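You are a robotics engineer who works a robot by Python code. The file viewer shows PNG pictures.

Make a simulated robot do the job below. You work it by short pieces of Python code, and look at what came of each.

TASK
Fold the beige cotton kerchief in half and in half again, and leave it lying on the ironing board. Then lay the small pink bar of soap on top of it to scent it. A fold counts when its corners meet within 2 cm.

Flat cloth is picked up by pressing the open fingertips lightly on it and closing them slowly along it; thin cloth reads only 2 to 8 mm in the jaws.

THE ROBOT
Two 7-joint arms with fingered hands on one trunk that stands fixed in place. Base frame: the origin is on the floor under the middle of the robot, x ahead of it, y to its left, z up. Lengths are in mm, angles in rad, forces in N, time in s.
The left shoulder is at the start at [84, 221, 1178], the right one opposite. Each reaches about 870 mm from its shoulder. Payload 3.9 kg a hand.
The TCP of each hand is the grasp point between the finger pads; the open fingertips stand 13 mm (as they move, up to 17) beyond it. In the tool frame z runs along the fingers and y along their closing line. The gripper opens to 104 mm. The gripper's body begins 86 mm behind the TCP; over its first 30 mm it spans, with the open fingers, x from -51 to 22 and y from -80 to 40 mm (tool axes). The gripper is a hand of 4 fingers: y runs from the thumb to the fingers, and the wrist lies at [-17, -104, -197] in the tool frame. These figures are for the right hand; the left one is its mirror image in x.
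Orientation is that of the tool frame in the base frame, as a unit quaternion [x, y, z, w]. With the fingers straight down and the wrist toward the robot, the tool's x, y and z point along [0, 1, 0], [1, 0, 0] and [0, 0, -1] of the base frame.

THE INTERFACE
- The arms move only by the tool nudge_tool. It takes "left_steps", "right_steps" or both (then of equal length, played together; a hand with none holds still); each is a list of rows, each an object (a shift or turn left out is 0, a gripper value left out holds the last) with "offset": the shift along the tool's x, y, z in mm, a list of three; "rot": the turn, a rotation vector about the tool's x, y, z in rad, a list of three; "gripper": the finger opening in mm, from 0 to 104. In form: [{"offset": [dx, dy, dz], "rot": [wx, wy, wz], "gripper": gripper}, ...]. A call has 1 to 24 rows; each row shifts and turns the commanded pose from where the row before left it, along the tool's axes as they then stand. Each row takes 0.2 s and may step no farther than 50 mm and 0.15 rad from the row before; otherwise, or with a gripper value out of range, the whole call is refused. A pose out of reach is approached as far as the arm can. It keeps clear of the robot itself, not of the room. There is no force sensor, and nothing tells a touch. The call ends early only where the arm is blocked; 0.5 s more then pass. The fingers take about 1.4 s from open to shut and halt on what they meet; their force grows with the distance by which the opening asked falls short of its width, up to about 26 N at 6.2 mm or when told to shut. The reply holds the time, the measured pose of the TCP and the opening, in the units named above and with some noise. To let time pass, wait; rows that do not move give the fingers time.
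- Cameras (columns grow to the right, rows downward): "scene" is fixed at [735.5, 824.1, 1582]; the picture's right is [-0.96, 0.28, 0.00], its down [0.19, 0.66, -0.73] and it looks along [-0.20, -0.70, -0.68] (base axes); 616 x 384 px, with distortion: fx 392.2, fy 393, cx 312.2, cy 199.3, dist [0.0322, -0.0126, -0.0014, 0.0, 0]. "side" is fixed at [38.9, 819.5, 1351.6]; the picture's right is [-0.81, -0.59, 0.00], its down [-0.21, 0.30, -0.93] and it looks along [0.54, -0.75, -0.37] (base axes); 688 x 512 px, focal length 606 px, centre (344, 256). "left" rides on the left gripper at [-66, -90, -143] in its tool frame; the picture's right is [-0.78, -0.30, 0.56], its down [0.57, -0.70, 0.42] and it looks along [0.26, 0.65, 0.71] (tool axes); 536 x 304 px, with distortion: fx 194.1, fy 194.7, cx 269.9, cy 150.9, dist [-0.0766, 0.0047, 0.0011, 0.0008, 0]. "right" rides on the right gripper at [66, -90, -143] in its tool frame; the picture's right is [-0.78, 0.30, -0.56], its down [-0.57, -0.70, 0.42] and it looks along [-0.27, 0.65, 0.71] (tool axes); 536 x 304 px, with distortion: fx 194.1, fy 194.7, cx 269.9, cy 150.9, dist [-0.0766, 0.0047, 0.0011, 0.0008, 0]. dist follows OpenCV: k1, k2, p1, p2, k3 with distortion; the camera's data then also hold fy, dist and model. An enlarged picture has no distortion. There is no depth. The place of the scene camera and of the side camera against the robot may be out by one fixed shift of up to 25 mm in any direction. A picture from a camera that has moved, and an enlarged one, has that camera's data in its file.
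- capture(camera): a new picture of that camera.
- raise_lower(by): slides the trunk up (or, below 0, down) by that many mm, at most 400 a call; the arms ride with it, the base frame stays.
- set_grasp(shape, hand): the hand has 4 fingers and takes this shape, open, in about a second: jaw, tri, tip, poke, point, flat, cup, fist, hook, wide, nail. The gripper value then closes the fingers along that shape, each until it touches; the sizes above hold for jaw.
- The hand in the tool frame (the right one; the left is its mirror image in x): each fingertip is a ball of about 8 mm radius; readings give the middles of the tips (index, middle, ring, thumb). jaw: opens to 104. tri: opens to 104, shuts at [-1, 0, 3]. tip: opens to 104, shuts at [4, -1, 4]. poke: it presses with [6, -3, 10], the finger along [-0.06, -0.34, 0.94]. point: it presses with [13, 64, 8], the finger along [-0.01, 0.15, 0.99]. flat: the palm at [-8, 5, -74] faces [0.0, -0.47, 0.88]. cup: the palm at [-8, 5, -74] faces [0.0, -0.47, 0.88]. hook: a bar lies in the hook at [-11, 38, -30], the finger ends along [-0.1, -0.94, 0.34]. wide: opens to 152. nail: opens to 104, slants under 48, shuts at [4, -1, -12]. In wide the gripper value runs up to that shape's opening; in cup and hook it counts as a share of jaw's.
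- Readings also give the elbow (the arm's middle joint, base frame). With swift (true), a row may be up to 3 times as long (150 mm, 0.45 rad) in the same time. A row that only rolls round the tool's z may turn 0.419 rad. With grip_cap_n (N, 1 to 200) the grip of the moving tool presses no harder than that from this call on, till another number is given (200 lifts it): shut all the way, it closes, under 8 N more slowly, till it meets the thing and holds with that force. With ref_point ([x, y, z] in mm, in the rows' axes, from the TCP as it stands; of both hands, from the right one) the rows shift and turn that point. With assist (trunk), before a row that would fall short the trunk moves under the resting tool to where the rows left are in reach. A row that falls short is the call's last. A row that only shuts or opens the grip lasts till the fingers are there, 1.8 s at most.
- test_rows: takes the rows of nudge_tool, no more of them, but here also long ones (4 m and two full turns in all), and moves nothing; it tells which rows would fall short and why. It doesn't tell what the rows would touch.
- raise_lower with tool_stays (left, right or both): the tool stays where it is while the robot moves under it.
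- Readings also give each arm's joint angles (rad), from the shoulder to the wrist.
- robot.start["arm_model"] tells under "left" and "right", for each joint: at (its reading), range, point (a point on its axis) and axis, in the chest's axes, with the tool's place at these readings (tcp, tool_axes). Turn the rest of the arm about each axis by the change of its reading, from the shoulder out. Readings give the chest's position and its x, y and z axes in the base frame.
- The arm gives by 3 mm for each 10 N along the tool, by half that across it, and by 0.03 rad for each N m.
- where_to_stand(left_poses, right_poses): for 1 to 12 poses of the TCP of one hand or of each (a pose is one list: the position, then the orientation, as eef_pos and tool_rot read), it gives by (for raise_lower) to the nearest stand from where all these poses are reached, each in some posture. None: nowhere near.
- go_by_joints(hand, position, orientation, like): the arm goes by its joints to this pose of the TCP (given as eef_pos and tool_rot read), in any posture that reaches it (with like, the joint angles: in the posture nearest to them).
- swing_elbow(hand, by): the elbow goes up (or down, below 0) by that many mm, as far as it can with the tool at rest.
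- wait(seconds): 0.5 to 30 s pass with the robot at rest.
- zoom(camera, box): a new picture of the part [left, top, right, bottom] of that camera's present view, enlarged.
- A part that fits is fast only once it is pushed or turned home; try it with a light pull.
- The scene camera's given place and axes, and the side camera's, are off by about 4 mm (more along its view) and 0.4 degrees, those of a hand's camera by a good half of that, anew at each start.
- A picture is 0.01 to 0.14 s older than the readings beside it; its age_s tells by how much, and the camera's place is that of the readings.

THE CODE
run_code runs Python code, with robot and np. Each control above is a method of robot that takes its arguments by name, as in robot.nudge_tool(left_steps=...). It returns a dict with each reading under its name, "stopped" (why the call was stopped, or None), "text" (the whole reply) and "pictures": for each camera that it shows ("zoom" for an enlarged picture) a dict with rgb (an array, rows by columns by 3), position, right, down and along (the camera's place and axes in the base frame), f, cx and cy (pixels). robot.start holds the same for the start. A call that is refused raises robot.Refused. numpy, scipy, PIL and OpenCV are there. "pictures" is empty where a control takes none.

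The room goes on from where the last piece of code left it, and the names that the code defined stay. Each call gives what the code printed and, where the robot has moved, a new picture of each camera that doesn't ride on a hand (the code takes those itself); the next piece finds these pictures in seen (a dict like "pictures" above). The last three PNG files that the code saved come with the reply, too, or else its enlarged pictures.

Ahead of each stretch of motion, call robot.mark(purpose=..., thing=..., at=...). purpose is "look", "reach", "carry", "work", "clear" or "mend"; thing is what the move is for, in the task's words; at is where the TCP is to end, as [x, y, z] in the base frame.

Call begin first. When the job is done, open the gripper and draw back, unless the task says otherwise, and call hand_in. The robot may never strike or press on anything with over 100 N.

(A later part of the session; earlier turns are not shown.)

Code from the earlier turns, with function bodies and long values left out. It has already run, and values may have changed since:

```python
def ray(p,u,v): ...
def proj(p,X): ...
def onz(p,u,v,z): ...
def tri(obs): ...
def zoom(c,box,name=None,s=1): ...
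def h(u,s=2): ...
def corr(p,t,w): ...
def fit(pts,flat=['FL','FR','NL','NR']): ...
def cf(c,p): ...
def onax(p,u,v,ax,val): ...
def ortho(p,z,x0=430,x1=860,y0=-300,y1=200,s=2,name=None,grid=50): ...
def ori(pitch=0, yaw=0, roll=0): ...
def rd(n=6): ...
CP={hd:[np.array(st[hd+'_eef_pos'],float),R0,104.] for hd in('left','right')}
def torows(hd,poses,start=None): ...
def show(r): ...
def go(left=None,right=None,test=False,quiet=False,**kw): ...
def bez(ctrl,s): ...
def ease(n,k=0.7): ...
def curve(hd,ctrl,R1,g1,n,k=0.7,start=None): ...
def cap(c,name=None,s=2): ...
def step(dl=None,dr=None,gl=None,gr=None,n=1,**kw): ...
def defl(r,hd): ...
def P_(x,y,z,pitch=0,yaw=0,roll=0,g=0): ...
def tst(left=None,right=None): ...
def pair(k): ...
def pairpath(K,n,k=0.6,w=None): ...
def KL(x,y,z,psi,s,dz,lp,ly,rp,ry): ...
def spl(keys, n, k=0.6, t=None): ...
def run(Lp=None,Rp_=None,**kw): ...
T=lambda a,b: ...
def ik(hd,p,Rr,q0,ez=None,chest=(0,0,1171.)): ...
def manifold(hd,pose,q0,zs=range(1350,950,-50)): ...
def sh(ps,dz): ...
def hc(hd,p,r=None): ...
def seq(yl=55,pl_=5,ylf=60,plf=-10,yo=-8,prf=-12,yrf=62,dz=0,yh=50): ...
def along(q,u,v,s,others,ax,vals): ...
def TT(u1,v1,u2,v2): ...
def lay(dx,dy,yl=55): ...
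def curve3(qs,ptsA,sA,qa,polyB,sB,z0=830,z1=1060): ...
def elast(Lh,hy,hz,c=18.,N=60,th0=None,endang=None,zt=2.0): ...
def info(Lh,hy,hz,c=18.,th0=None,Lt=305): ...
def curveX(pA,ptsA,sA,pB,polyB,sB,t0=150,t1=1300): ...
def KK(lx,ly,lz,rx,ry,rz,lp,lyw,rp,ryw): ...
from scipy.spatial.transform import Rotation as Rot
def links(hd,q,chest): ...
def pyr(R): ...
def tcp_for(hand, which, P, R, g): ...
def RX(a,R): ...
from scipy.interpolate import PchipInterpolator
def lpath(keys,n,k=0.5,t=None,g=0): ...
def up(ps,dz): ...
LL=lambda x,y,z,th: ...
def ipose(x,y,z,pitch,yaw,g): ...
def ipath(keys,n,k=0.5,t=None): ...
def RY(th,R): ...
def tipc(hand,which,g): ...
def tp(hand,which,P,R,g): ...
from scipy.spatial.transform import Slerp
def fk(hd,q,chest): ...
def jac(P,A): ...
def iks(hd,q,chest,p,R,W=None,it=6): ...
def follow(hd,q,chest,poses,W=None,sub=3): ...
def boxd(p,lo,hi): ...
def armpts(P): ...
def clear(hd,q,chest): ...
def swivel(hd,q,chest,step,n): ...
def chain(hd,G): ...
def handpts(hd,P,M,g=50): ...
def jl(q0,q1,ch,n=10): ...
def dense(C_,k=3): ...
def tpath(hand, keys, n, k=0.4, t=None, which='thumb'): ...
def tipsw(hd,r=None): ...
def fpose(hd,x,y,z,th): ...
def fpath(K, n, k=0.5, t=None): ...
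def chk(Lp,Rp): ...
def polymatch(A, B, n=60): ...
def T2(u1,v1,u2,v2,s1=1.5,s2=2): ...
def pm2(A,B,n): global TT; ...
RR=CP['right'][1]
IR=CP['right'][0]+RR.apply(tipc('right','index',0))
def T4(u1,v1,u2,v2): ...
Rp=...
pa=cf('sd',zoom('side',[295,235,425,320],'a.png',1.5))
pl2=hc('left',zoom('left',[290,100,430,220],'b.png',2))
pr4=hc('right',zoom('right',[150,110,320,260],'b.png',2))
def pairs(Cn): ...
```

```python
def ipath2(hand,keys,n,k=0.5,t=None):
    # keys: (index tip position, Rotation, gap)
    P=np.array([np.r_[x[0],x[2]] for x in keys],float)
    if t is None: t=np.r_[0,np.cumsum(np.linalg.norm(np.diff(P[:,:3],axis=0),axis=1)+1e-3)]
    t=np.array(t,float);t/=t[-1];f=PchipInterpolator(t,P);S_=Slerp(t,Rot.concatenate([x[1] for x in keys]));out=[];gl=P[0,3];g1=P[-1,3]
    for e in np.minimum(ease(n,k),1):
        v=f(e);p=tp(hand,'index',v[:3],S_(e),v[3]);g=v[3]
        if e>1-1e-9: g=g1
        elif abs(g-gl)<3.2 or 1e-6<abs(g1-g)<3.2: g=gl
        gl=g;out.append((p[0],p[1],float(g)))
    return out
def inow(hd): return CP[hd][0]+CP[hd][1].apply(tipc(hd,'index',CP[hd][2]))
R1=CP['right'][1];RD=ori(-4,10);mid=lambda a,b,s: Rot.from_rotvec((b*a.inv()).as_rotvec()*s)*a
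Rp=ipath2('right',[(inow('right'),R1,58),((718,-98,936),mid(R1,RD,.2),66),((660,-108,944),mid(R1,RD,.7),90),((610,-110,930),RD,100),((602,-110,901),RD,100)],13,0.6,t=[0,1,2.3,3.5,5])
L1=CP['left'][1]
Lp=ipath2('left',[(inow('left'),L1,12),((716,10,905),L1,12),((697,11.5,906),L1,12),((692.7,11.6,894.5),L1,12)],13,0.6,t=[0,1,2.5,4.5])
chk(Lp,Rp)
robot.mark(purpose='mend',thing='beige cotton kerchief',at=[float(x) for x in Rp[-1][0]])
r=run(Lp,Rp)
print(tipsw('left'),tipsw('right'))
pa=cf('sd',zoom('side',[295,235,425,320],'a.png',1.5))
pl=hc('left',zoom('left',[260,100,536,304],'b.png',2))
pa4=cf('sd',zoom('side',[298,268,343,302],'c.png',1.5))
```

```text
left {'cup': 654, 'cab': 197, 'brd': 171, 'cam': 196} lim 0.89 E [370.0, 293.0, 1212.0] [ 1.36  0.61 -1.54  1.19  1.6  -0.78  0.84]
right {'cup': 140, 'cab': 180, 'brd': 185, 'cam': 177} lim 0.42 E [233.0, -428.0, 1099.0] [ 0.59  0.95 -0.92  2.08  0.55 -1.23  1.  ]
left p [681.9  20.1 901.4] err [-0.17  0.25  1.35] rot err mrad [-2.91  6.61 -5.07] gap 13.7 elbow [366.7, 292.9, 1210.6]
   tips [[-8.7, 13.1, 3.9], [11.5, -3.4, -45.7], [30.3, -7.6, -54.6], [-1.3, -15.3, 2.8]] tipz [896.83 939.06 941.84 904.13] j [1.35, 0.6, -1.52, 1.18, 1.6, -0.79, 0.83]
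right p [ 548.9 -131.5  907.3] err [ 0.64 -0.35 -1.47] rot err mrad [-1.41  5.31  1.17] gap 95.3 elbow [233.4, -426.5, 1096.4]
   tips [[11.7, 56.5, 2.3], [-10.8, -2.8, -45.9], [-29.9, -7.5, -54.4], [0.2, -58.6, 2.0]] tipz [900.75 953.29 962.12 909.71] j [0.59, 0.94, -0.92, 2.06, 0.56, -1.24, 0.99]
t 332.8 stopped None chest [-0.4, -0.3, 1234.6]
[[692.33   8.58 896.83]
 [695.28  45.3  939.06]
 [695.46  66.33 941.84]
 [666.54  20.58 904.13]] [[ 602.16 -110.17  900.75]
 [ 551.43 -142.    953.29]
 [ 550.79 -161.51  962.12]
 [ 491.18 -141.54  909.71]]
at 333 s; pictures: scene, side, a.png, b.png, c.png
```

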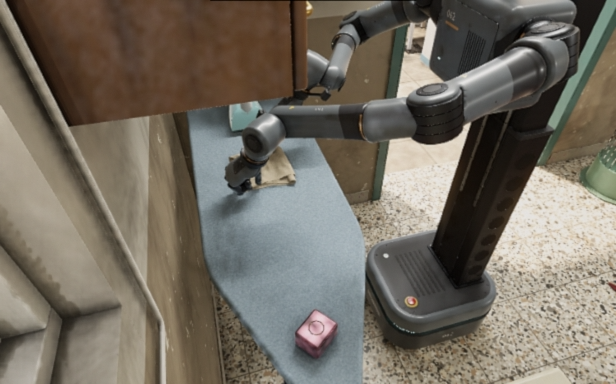

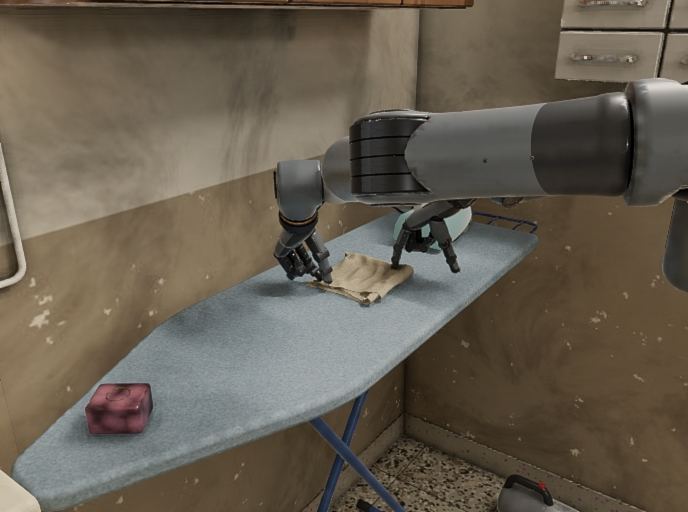

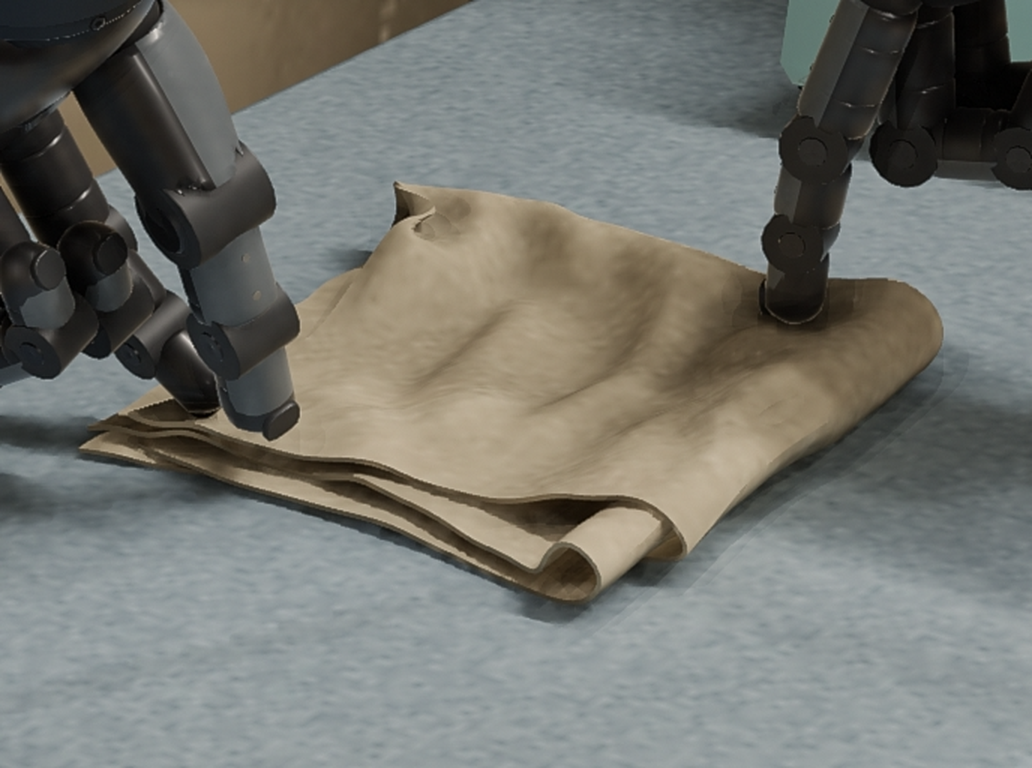

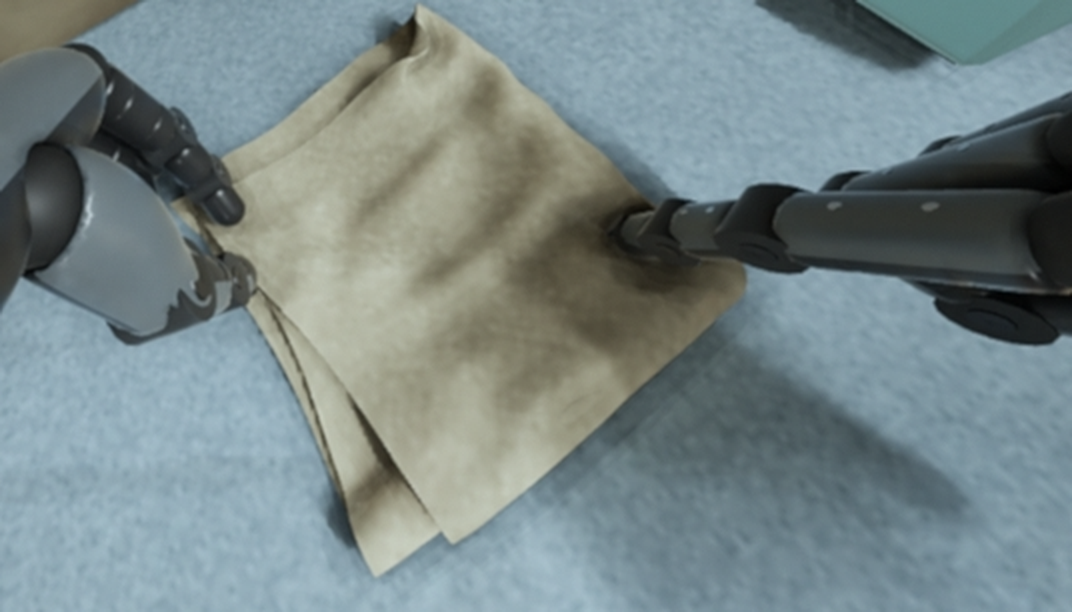

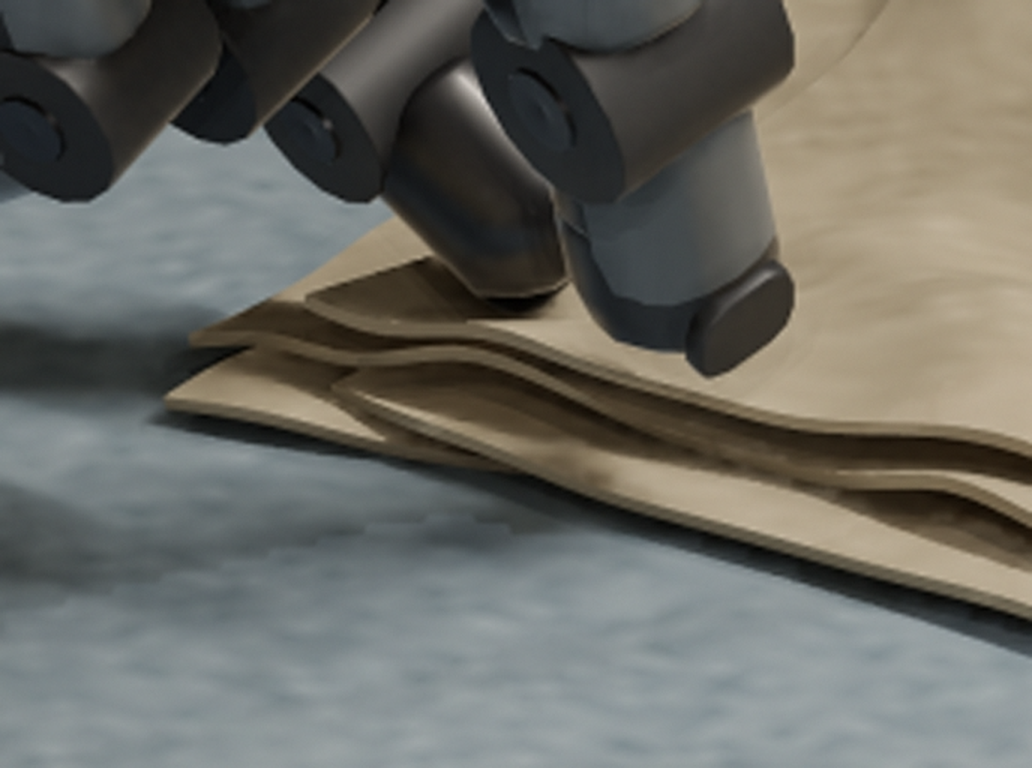

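```python
IL2=inow('left')+[0,0,-2.8];IR2=inow('right')
Lp=[tp('left','index',IL2,L1,12)]*5
Rp=[tp('right','index',IR2+[d,0,z],RD,100) for d,z in((0,-2),(-1,-3),(-5,-3),(-9,-3),(-12,-3))]
robot.mark(purpose='mend',thing='beige cotton kerchief',at=[float(x) for x in Rp[-1][0]])
r=run(Lp,Rp)
print(tipsw('left'),tipsw('right'))
pa=cf('sd',zoom('side',[295,235,425,320],'a.png',1.5))
pl=hc('left',zoom('left',[260,80,536,304],'b.png',2))
pa4=cf('sd',zoom('side',[298,268,343,302],'c.png',1.5))
```

```text
left p [680.8  19.1 897.7] err [-1.27 -0.75  0.45] rot err mrad [-2.91  6.61 -5.07] gap 13.7 elbow [366.2, 289.4, 1205.3]
   tips [[-8.7, 13.1, 3.9], [11.5, -3.4, -45.7], [30.3, -7.6, -54.6], [-1.3, -15.3, 2.8]] tipz [893.13 935.36 938.14 900.43] j [1.35, 0.6, -1.52, 1.18, 1.6, -0.79, 0.82]
right p [ 536.6 -131.4  903.6] err [ 0.34 -0.25 -2.17] rot err mrad [1.4  5.56 1.07] gap 95.3 elbow [224.0, -430.8, 1096.4]
   tips [[11.7, 56.5, 2.3], [-10.8, -2.8, -45.9], [-29.9, -7.5, -54.4], [0.2, -58.6, 2.0]] tipz [897.1  949.56 958.34 906.  ] j [0.56, 0.96, -0.92, 2.1, 0.53, -1.24, 1.01]
t 334.1 stopped None chest [-0.6, -0.2, 1234.6]
[[691.23   7.58 893.13]
 [694.18  44.3  935.36]
 [694.36  65.33 938.14]
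 [665.44  19.58 900.43]] [[ 589.86 -110.05  897.1 ]
 [ 539.14 -142.03  949.56]
 [ 538.5  -161.56  958.34]
 [ 478.88 -141.44  906.  ]]
at 334 s; pictures: scene, side, a.png, b.png, c.png
```

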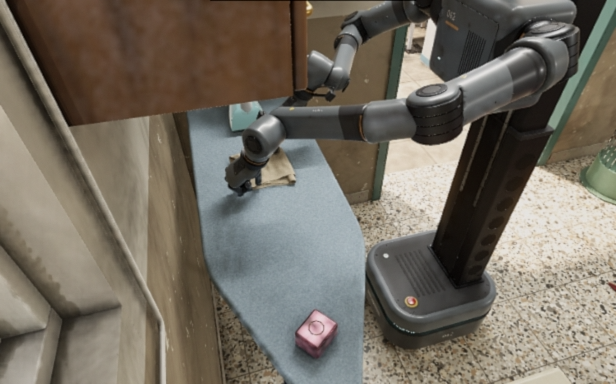

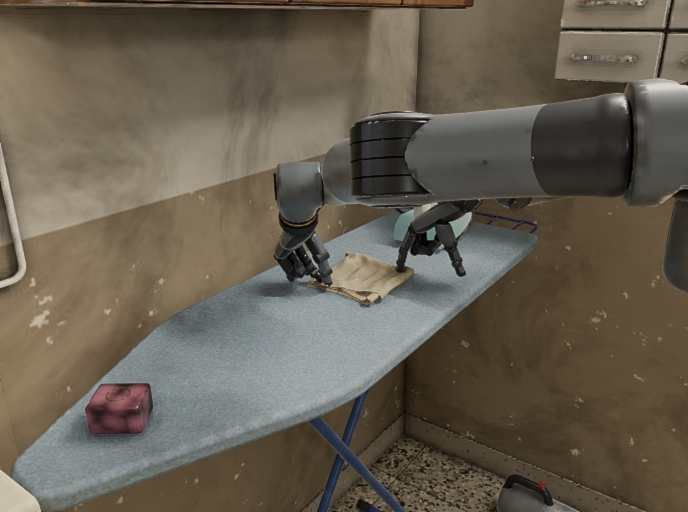

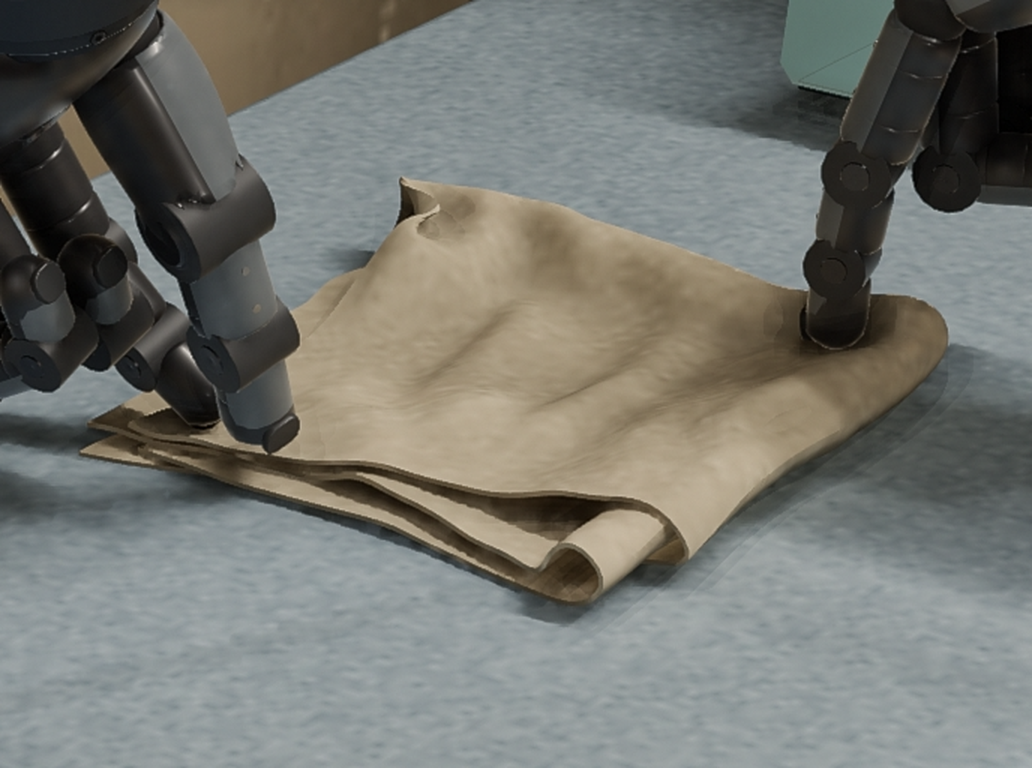

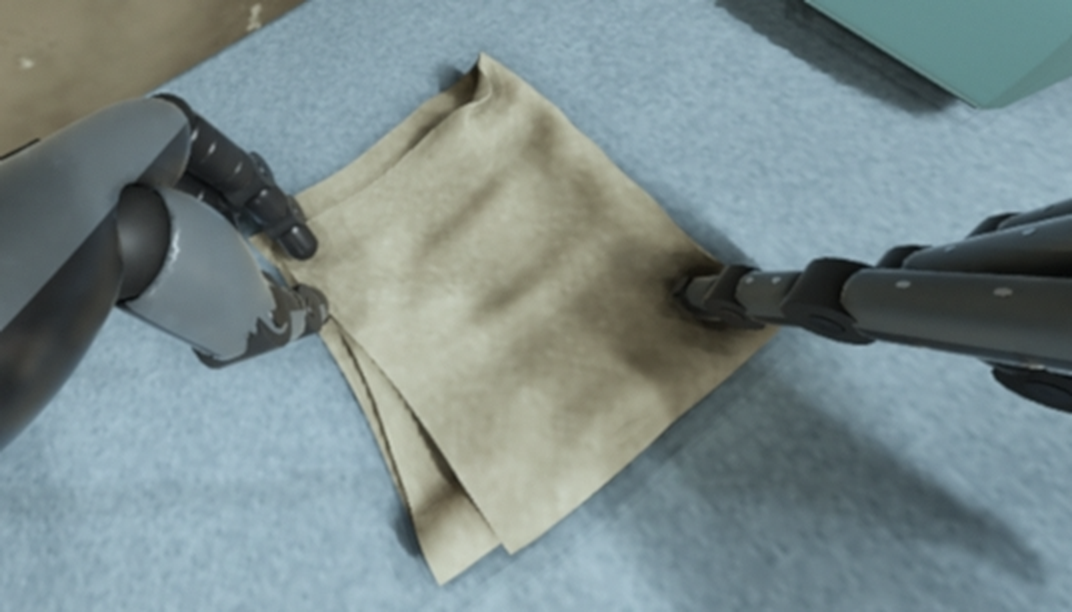

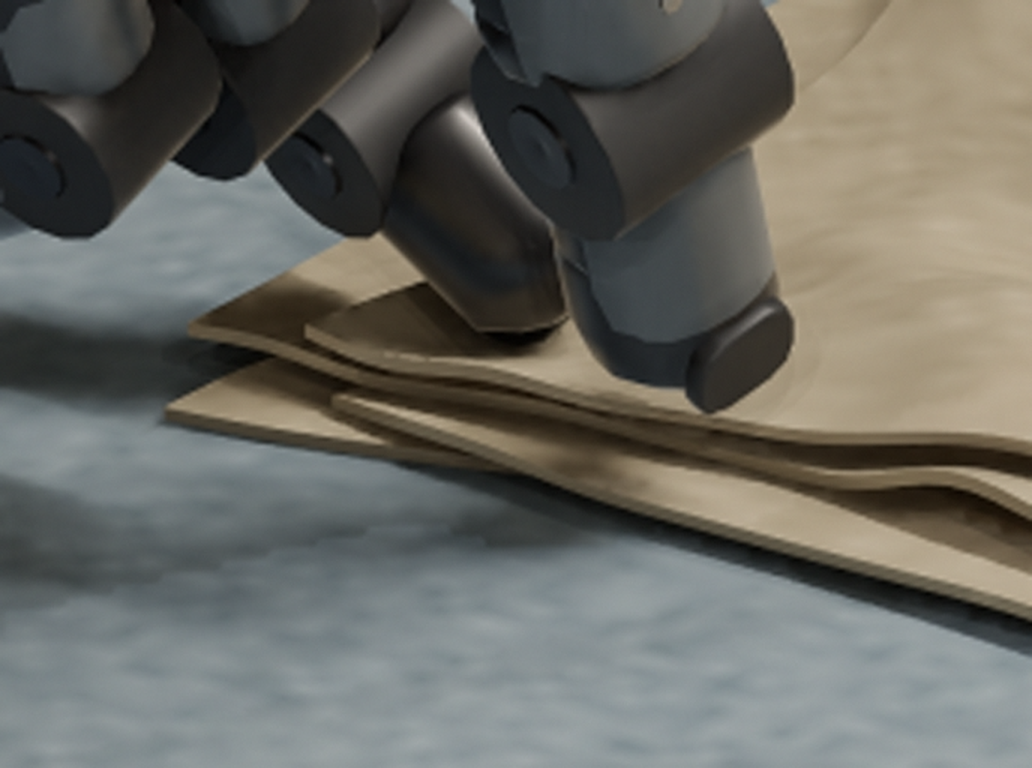

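```python
print('Fn',tri([(pl,h(482),h(52)),(pa,h(402,1.5),h(178,1.5))]))
Lp=[tp('left','index',IL2+[0,0,-0.8],L1,12)]*5
Rp=[tp('right','index',IR2+[d,0,z],RD,100) for d,z in((-12,-6),(-13,-7.5),(-16,-7.5),(-20,-7.5),(-22,-7.5))]
robot.mark(purpose='mend',thing='beige cotton kerchief',at=[float(x) for x in Rp[-1][0]])
r=run(Lp,Rp)
print(tipsw('left'),tipsw('right'))
pa=cf('sd',zoom('side',[295,235,425,320],'a.png',1.5))
pl=hc('left',zoom('left',[260,80,536,304],'b.png',2))
pa2=cf('sd',zoom('side',[385,250,425,285],'c.png',1.5))
```

```text
Fn (array([ 721.75, -114.27,  902.85]), [0.3, 0.3])
left p [681.7  19.1 896.3] err [-0.37 -0.75 -0.15] rot err mrad [-2.91  6.61 -5.07] gap 11.6 elbow [369.3, 287.8, 1207.2]
   tips [[-7.9, 11.7, 3.6], [11.5, -3.4, -45.7], [30.3, -7.6, -54.6], [-1.3, -15.3, 2.8]] tipz [892.16 933.96 936.74 899.03] j [1.35, 0.6, -1.52, 1.17, 1.6, -0.79, 0.82]
right p [ 527.9 -131.3  900.4] err [ 1.64 -0.15 -0.87] rot err mrad [0.12 4.03 1.12] gap 95.4 elbow [219.8, -431.4, 1101.2]
   tips [[11.7, 56.5, 2.3], [-10.8, -2.8, -45.9], [-29.9, -7.5, -54.4], [0.2, -58.6, 2.0]] tipz [893.95 946.37 955.18 902.72] j [0.55, 0.98, -0.94, 2.13, 0.51, -1.23, 1.03]
t 335.5 stopped None chest [-0.5, -0.2, 1234.4]
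[[690.97   8.65 892.16]
 [695.08  44.3  933.96]
 [695.26  65.33 936.74]
 [666.34  19.58 899.03]] [[ 581.17 -109.96  893.95]
 [ 530.37 -141.87  946.37]
 [ 529.72 -161.39  955.18]
 [ 470.18 -141.34  902.72]]
at 335 s; pictures: scene, side, a.png, b.png, c.png
```

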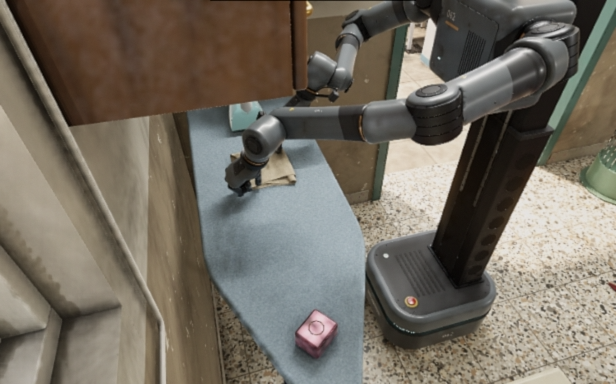

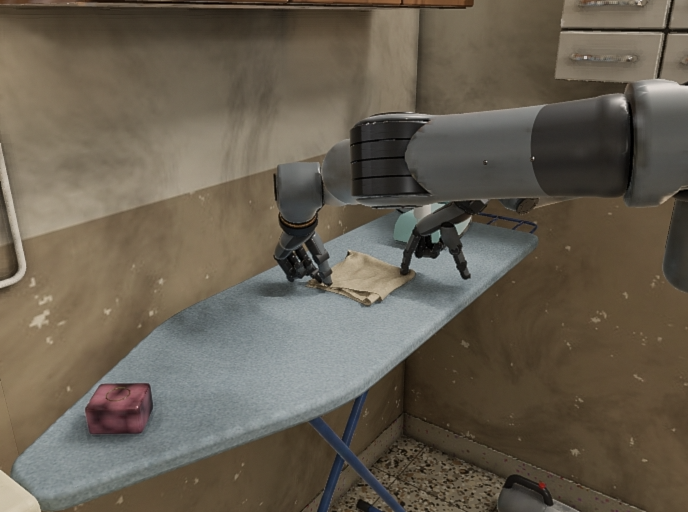

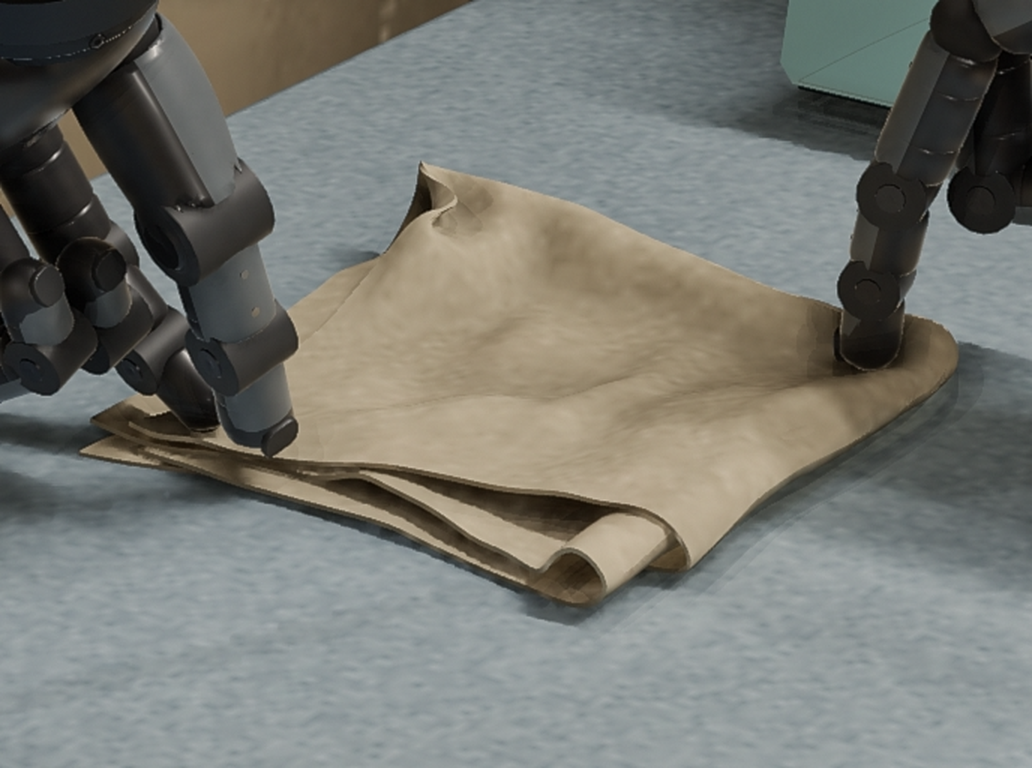

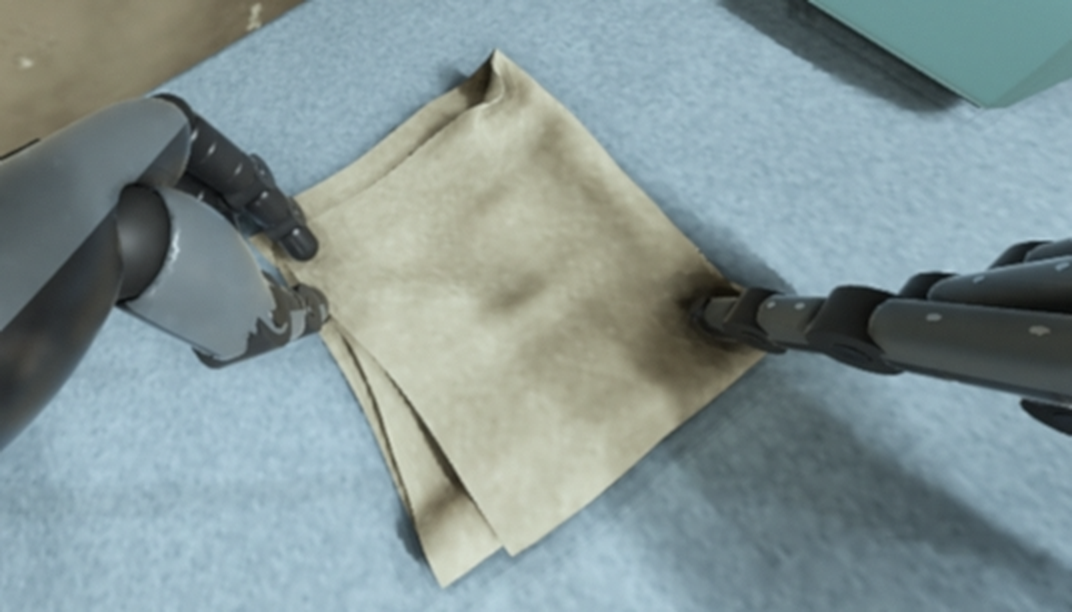

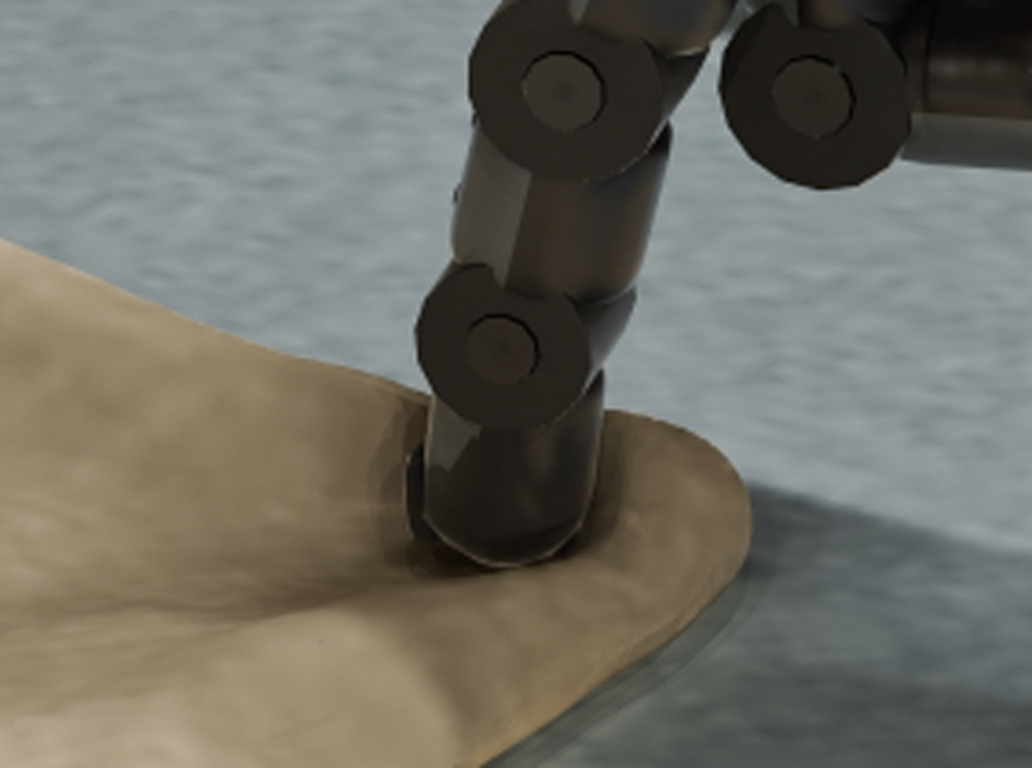

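```python
print('Fn',tri([(pl,h(497),h(48)),(pa,h(422,1.5),h(162,1.5))]))
for u,v in[(941,325),(947,335),(958,352)]: print(np.round(onax(pa,h(u,1.5),h(v,1.5),1,-129),1))
pa3=cf('sd',zoom('side',[330,240,375,274],'a.png',1.5))
pl2=hc('left',zoom('left',[340,85,420,150],'b.png',2))
pr=hc('right',cap('right','c.png',2))
```

```text
Fn (array([ 717.29, -116.71,  907.44]), [0.4, 0.4])
[ 571.2 -129.   893.8]
[ 569.5 -129.   891.6]
[ 566.2 -129.   887.9]
at 335 s; pictures: a.png, b.png, c.png
```

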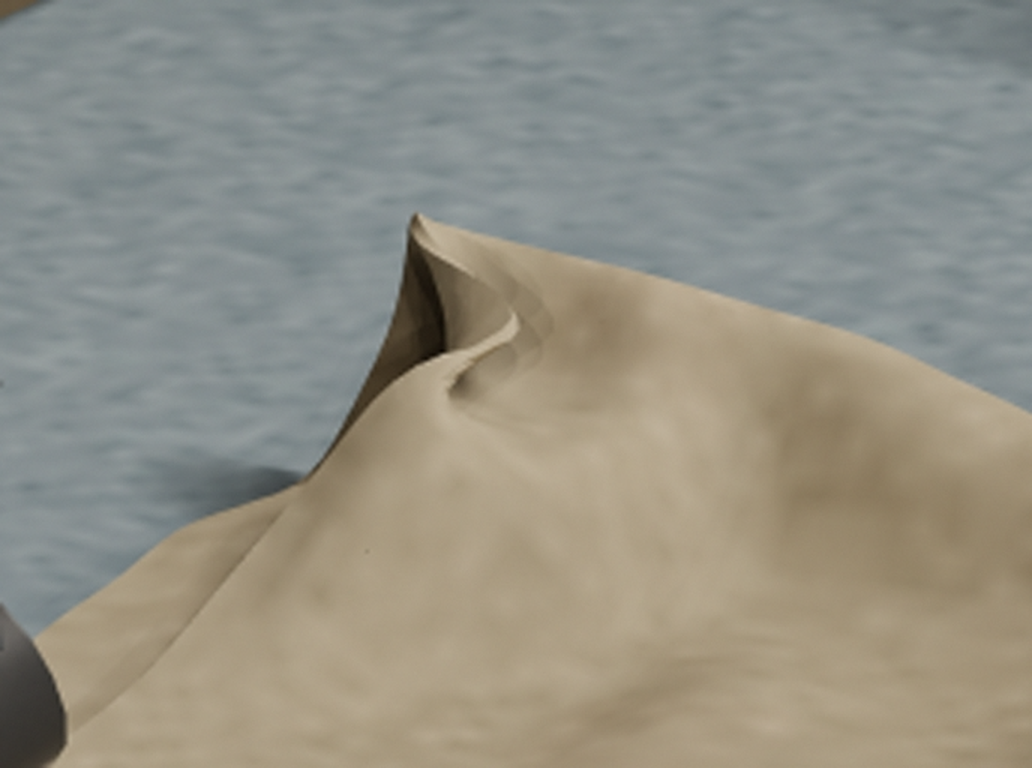

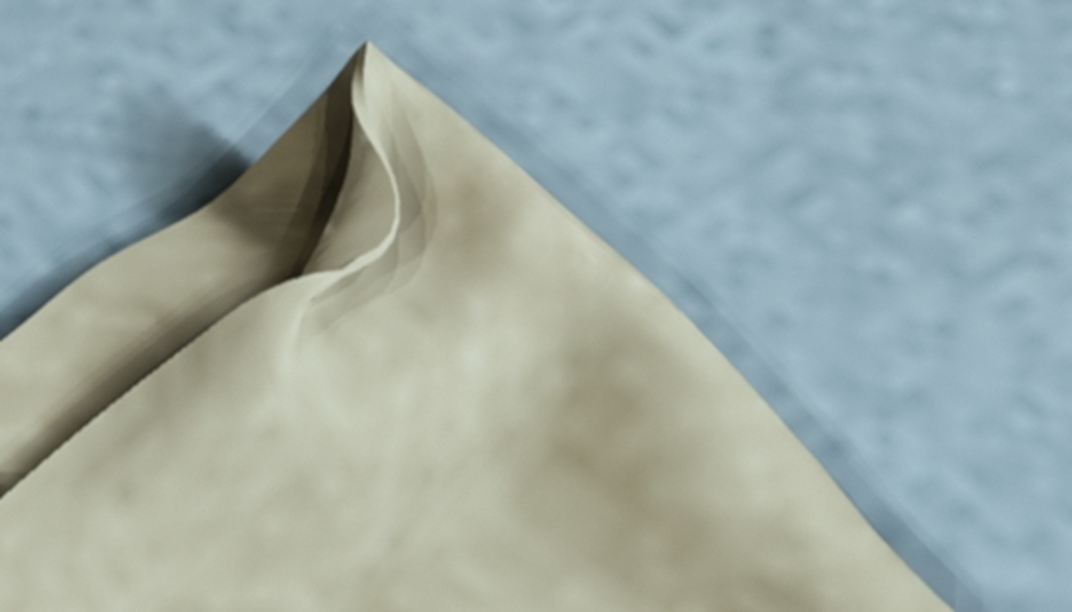

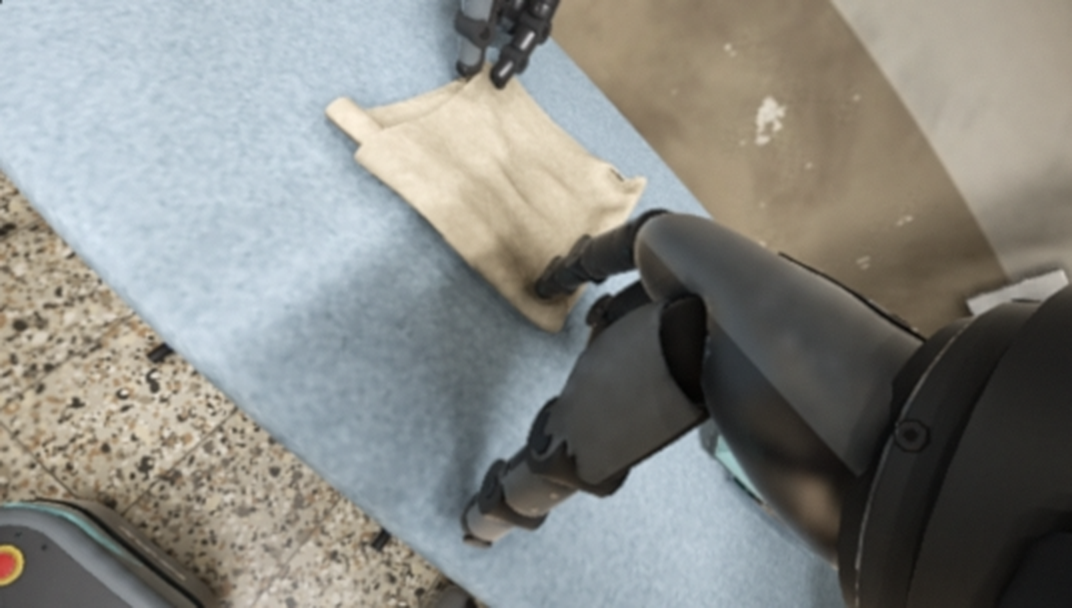

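```python
Lp=[tp('left','index',IL2+[0,0,z],L1,12) for z in(3,10,16)]
robot.mark(purpose='clear',thing='beige cotton kerchief',at=[float(x) for x in Lp[-1][0]])
r=run(Lp,None)
pa=cf('sd',zoom('side',[295,235,425,320],'a.png',1.5))
pl=hc('left',zoom('left',[260,80,536,304]))
pa4=cf('sd',zoom('side',[298,268,343,302],'b.png',1.5))
ps4=cf('sc',zoom('scene',[234,178,258,198],'c.png',1.5))
```

```text
left p [681.3  20.  913. ] err [-0.77  0.15 -0.25] rot err mrad [-2.91  6.61 -5.07] gap 12.7 elbow [367.8, 295.7, 1215.2]
   tips [[-7.7, 12.9, 3.8], [11.5, -3.4, -45.7], [30.3, -7.6, -54.6], [-1.3, -15.3, 2.8]] tipz [908.24 950.66 953.44 915.73] j [1.36, 0.62, -1.5, 1.21, 1.6, -0.81, 0.84]
right p [ 527.9 -131.1  900.4] err [ 1.64  0.05 -0.87] rot err mrad [0.12 4.03 1.12] gap 95.4 elbow [219.8, -431.4, 1101.2]
   tips [[11.7, 56.5, 2.3], [-10.8, -2.8, -45.9], [-29.9, -7.5, -54.4], [0.2, -58.6, 2.0]] tipz [893.95 946.37 955.18 902.72] j [0.55, 0.98, -0.93, 2.13, 0.52, -1.23, 1.03]
t 336.4 stopped None chest [-0.5, -0.2, 1234.4]
at 336 s; pictures: scene, side, a.png, b.png, c.png
```

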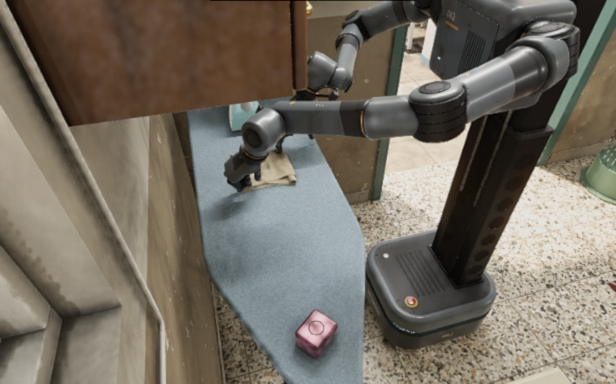

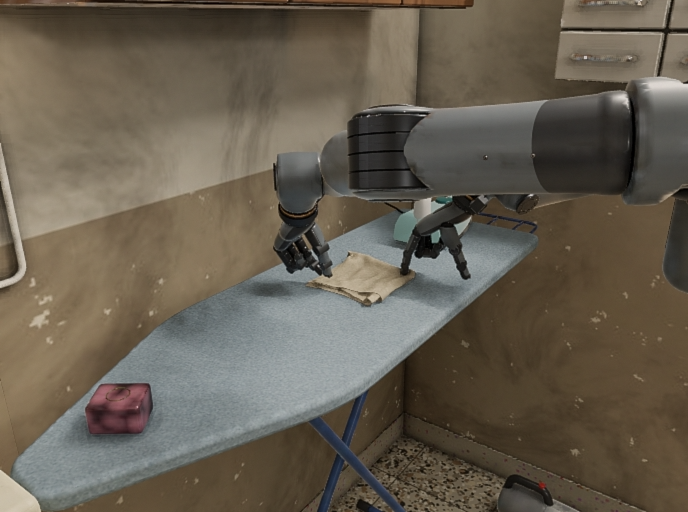

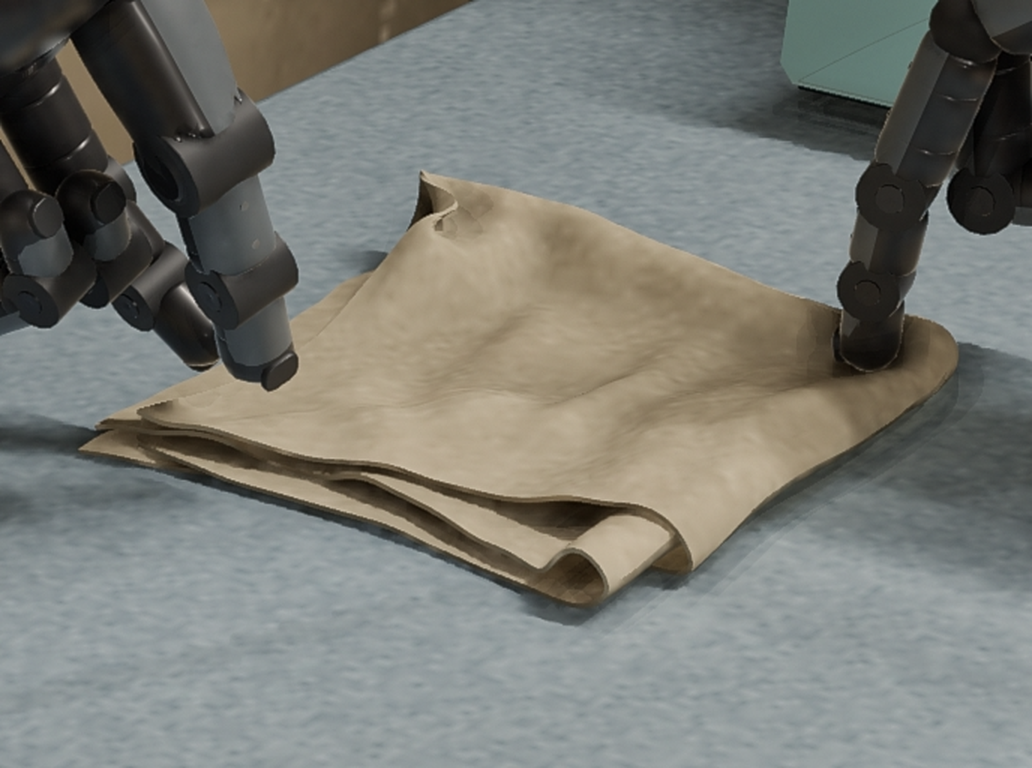

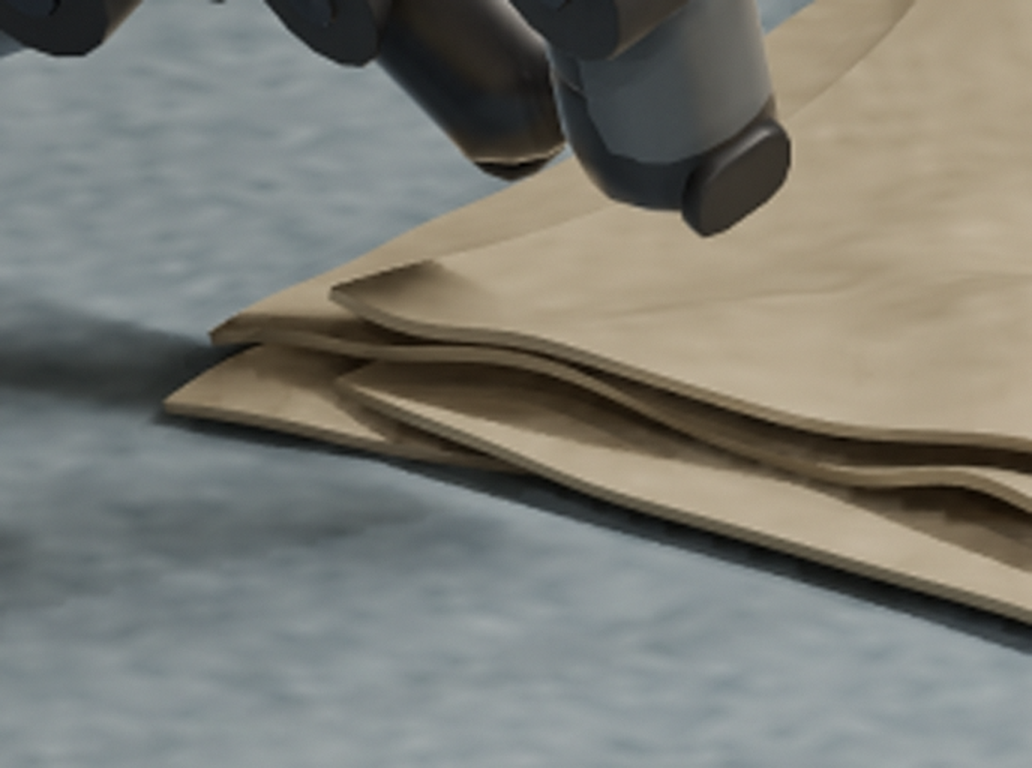

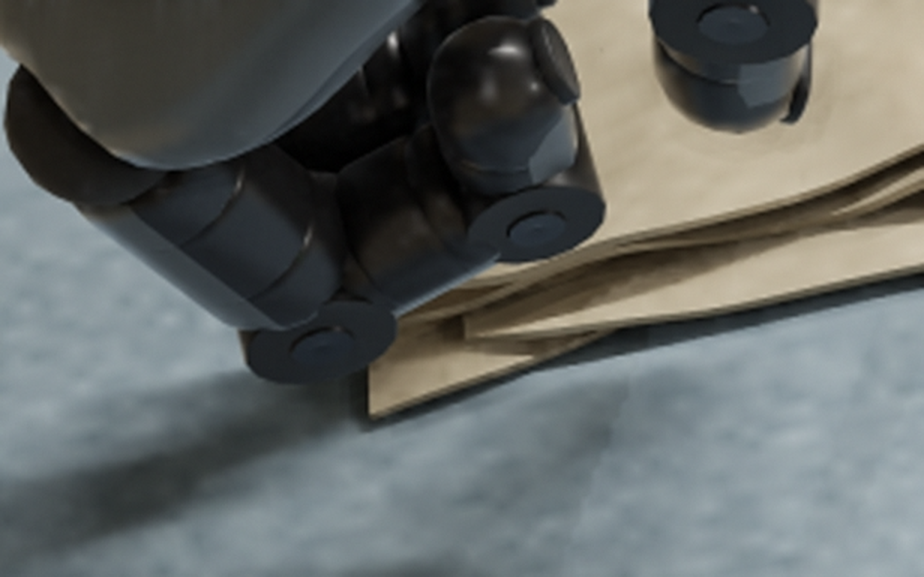

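```python
pr4=hc('right',zoom('right',[215,10,285,70],'a.png',2))
pl2=hc('left',zoom('left',[340,90,420,155],'b.png',2))
for nm,(u,v),zs in(('Tn',(210,335),(883.3,884.5)),('Bn',(330,293),(890,891.3))):
    print(nm,[np.round(onz(pa4,h(u,1.5),h(v,1.5),z),1) for z in zs])
for z in(900,903,906):print('Fn',np.round(onz(pa,h(421,1.5),h(171,1.5),z),1))
```

```text
Tn [array([715. ,  18.9, 883.3]), array([713.3,  21. , 884.5])]
Bn [array([702.7,  18.2, 890. ]), array([700.8,  20.4, 891.3])]
Fn [ 724.8 -127.5  900. ]
Fn [ 720.2 -121.1  903. ]
Fn [ 715.7 -114.8  906. ]
at 336 s; pictures: a.png, b.png
```

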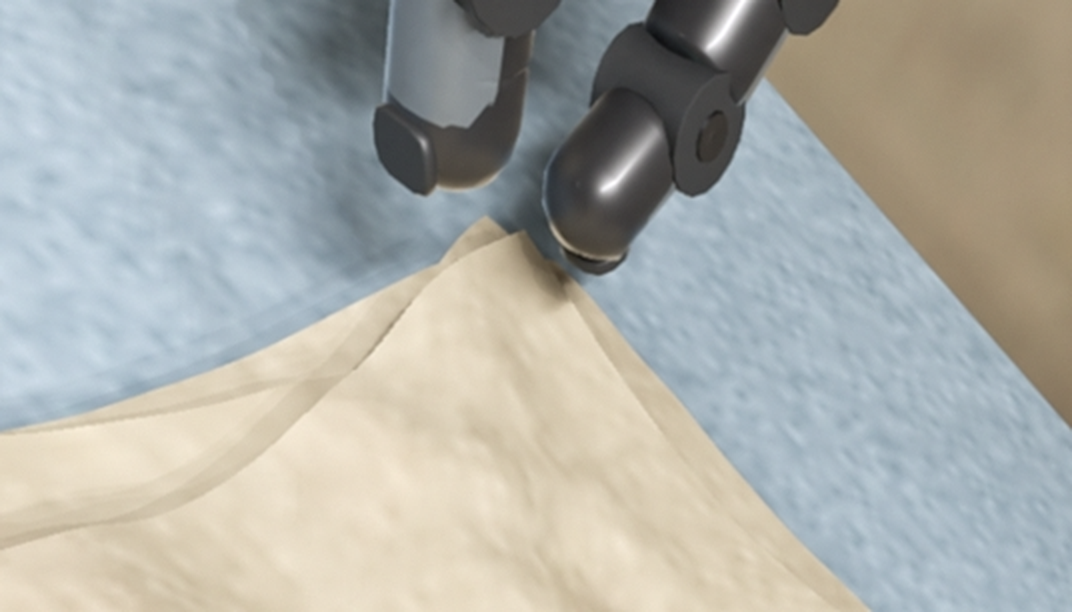

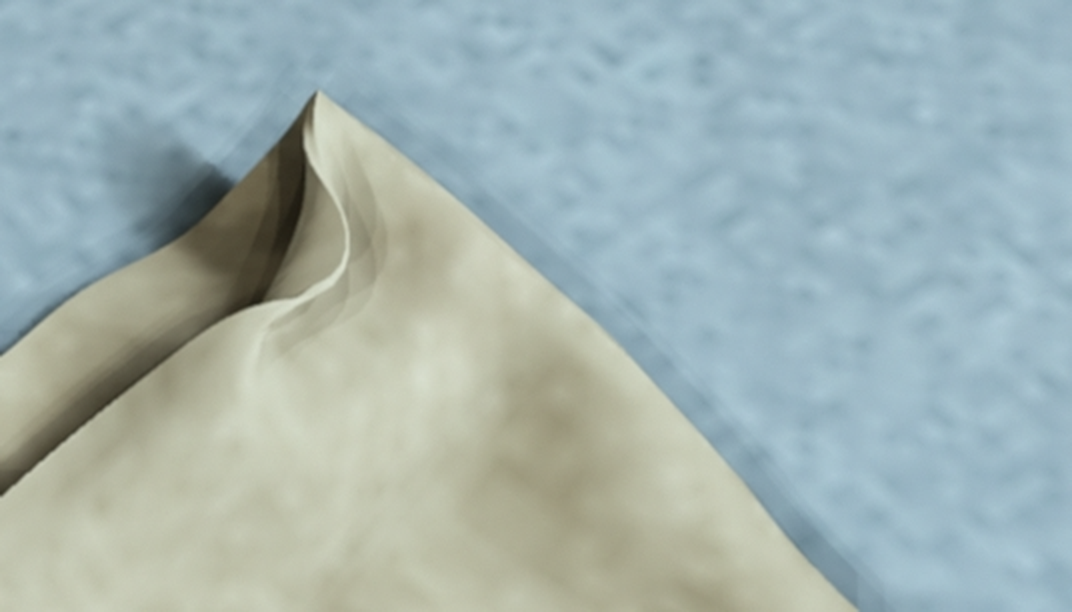

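```python
print('Fn',tri([(pl2,h(318),h(91)),(pa,h(421,1.5),h(171,1.5))]))
I_=inow('right');print(I_)
Rp=ipath2('right',[(I_,RD,100),(I_+[0,0,14],RD,100),((600,-111,932),RD,100),((675,-113,936),RD,100),((694,-113,918),RD,100),((695,-113,893.5),RD,100)],14,0.5,t=[0,1.2,2.6,4.6,6,8.5])
chk(None,Rp)
robot.mark(purpose='mend',thing='beige cotton kerchief',at=[float(x) for x in Rp[-1][0]])
r=run(None,Rp)
print(tipsw('right'))
pa=cf('sd',zoom('side',[295,235,425,320],'a.png',1.5))
pl2=hc('left',zoom('left',[340,90,420,155],'b.png',2))
pa2=cf('sd',zoom('side',[330,240,375,274],'c.png',1.5))
```

```text
Fn (array([ 716.73, -116.46,  905.26]), [0.1, 0.1])
[ 580.  -110.   893.5]
right {'cup': 136, 'cab': 207, 'brd': 177, 'cam': 169} lim 0.36 E [281.0, -386.0, 1104.0] [ 0.77  0.8  -0.95  1.69  0.66 -1.13  0.84]
left p [681.4  19.9 913. ] err [-0.67  0.05 -0.25] rot err mrad [-2.91  6.61 -5.07] gap 12.7 elbow [367.2, 293.4, 1215.4]
   tips [[-7.7, 12.9, 3.8], [11.5, -3.4, -45.7], [30.3, -7.6, -54.6], [-1.3, -15.3, 2.8]] tipz [908.24 950.66 953.44 915.73] j [1.36, 0.62, -1.5, 1.21, 1.6, -0.81, 0.84]
right p [ 640.9 -133.4  900. ] err [-0.36  0.75 -1.27] rot err mrad [0.12 4.03 1.12] gap 95.4 elbow [281.2, -383.0, 1100.8]
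   tips [[11.7, 56.5, 2.3], [-10.8, -2.8, -45.9], [-29.9, -7.5, -54.4], [0.2, -58.6, 2.0]] tipz [893.55 945.97 954.78 902.32] j [0.76, 0.79, -0.94, 1.69, 0.66, -1.13, 0.83]
t 339.6 stopped None chest [-0.5, -0.2, 1234.8]
[[ 694.17 -112.06  893.55]
 [ 643.37 -143.97  945.97]
 [ 642.72 -163.49  954.78]
 [ 583.18 -143.44  902.32]]
at 340 s; pictures: scene, side, a.png, b.png, c.png
```

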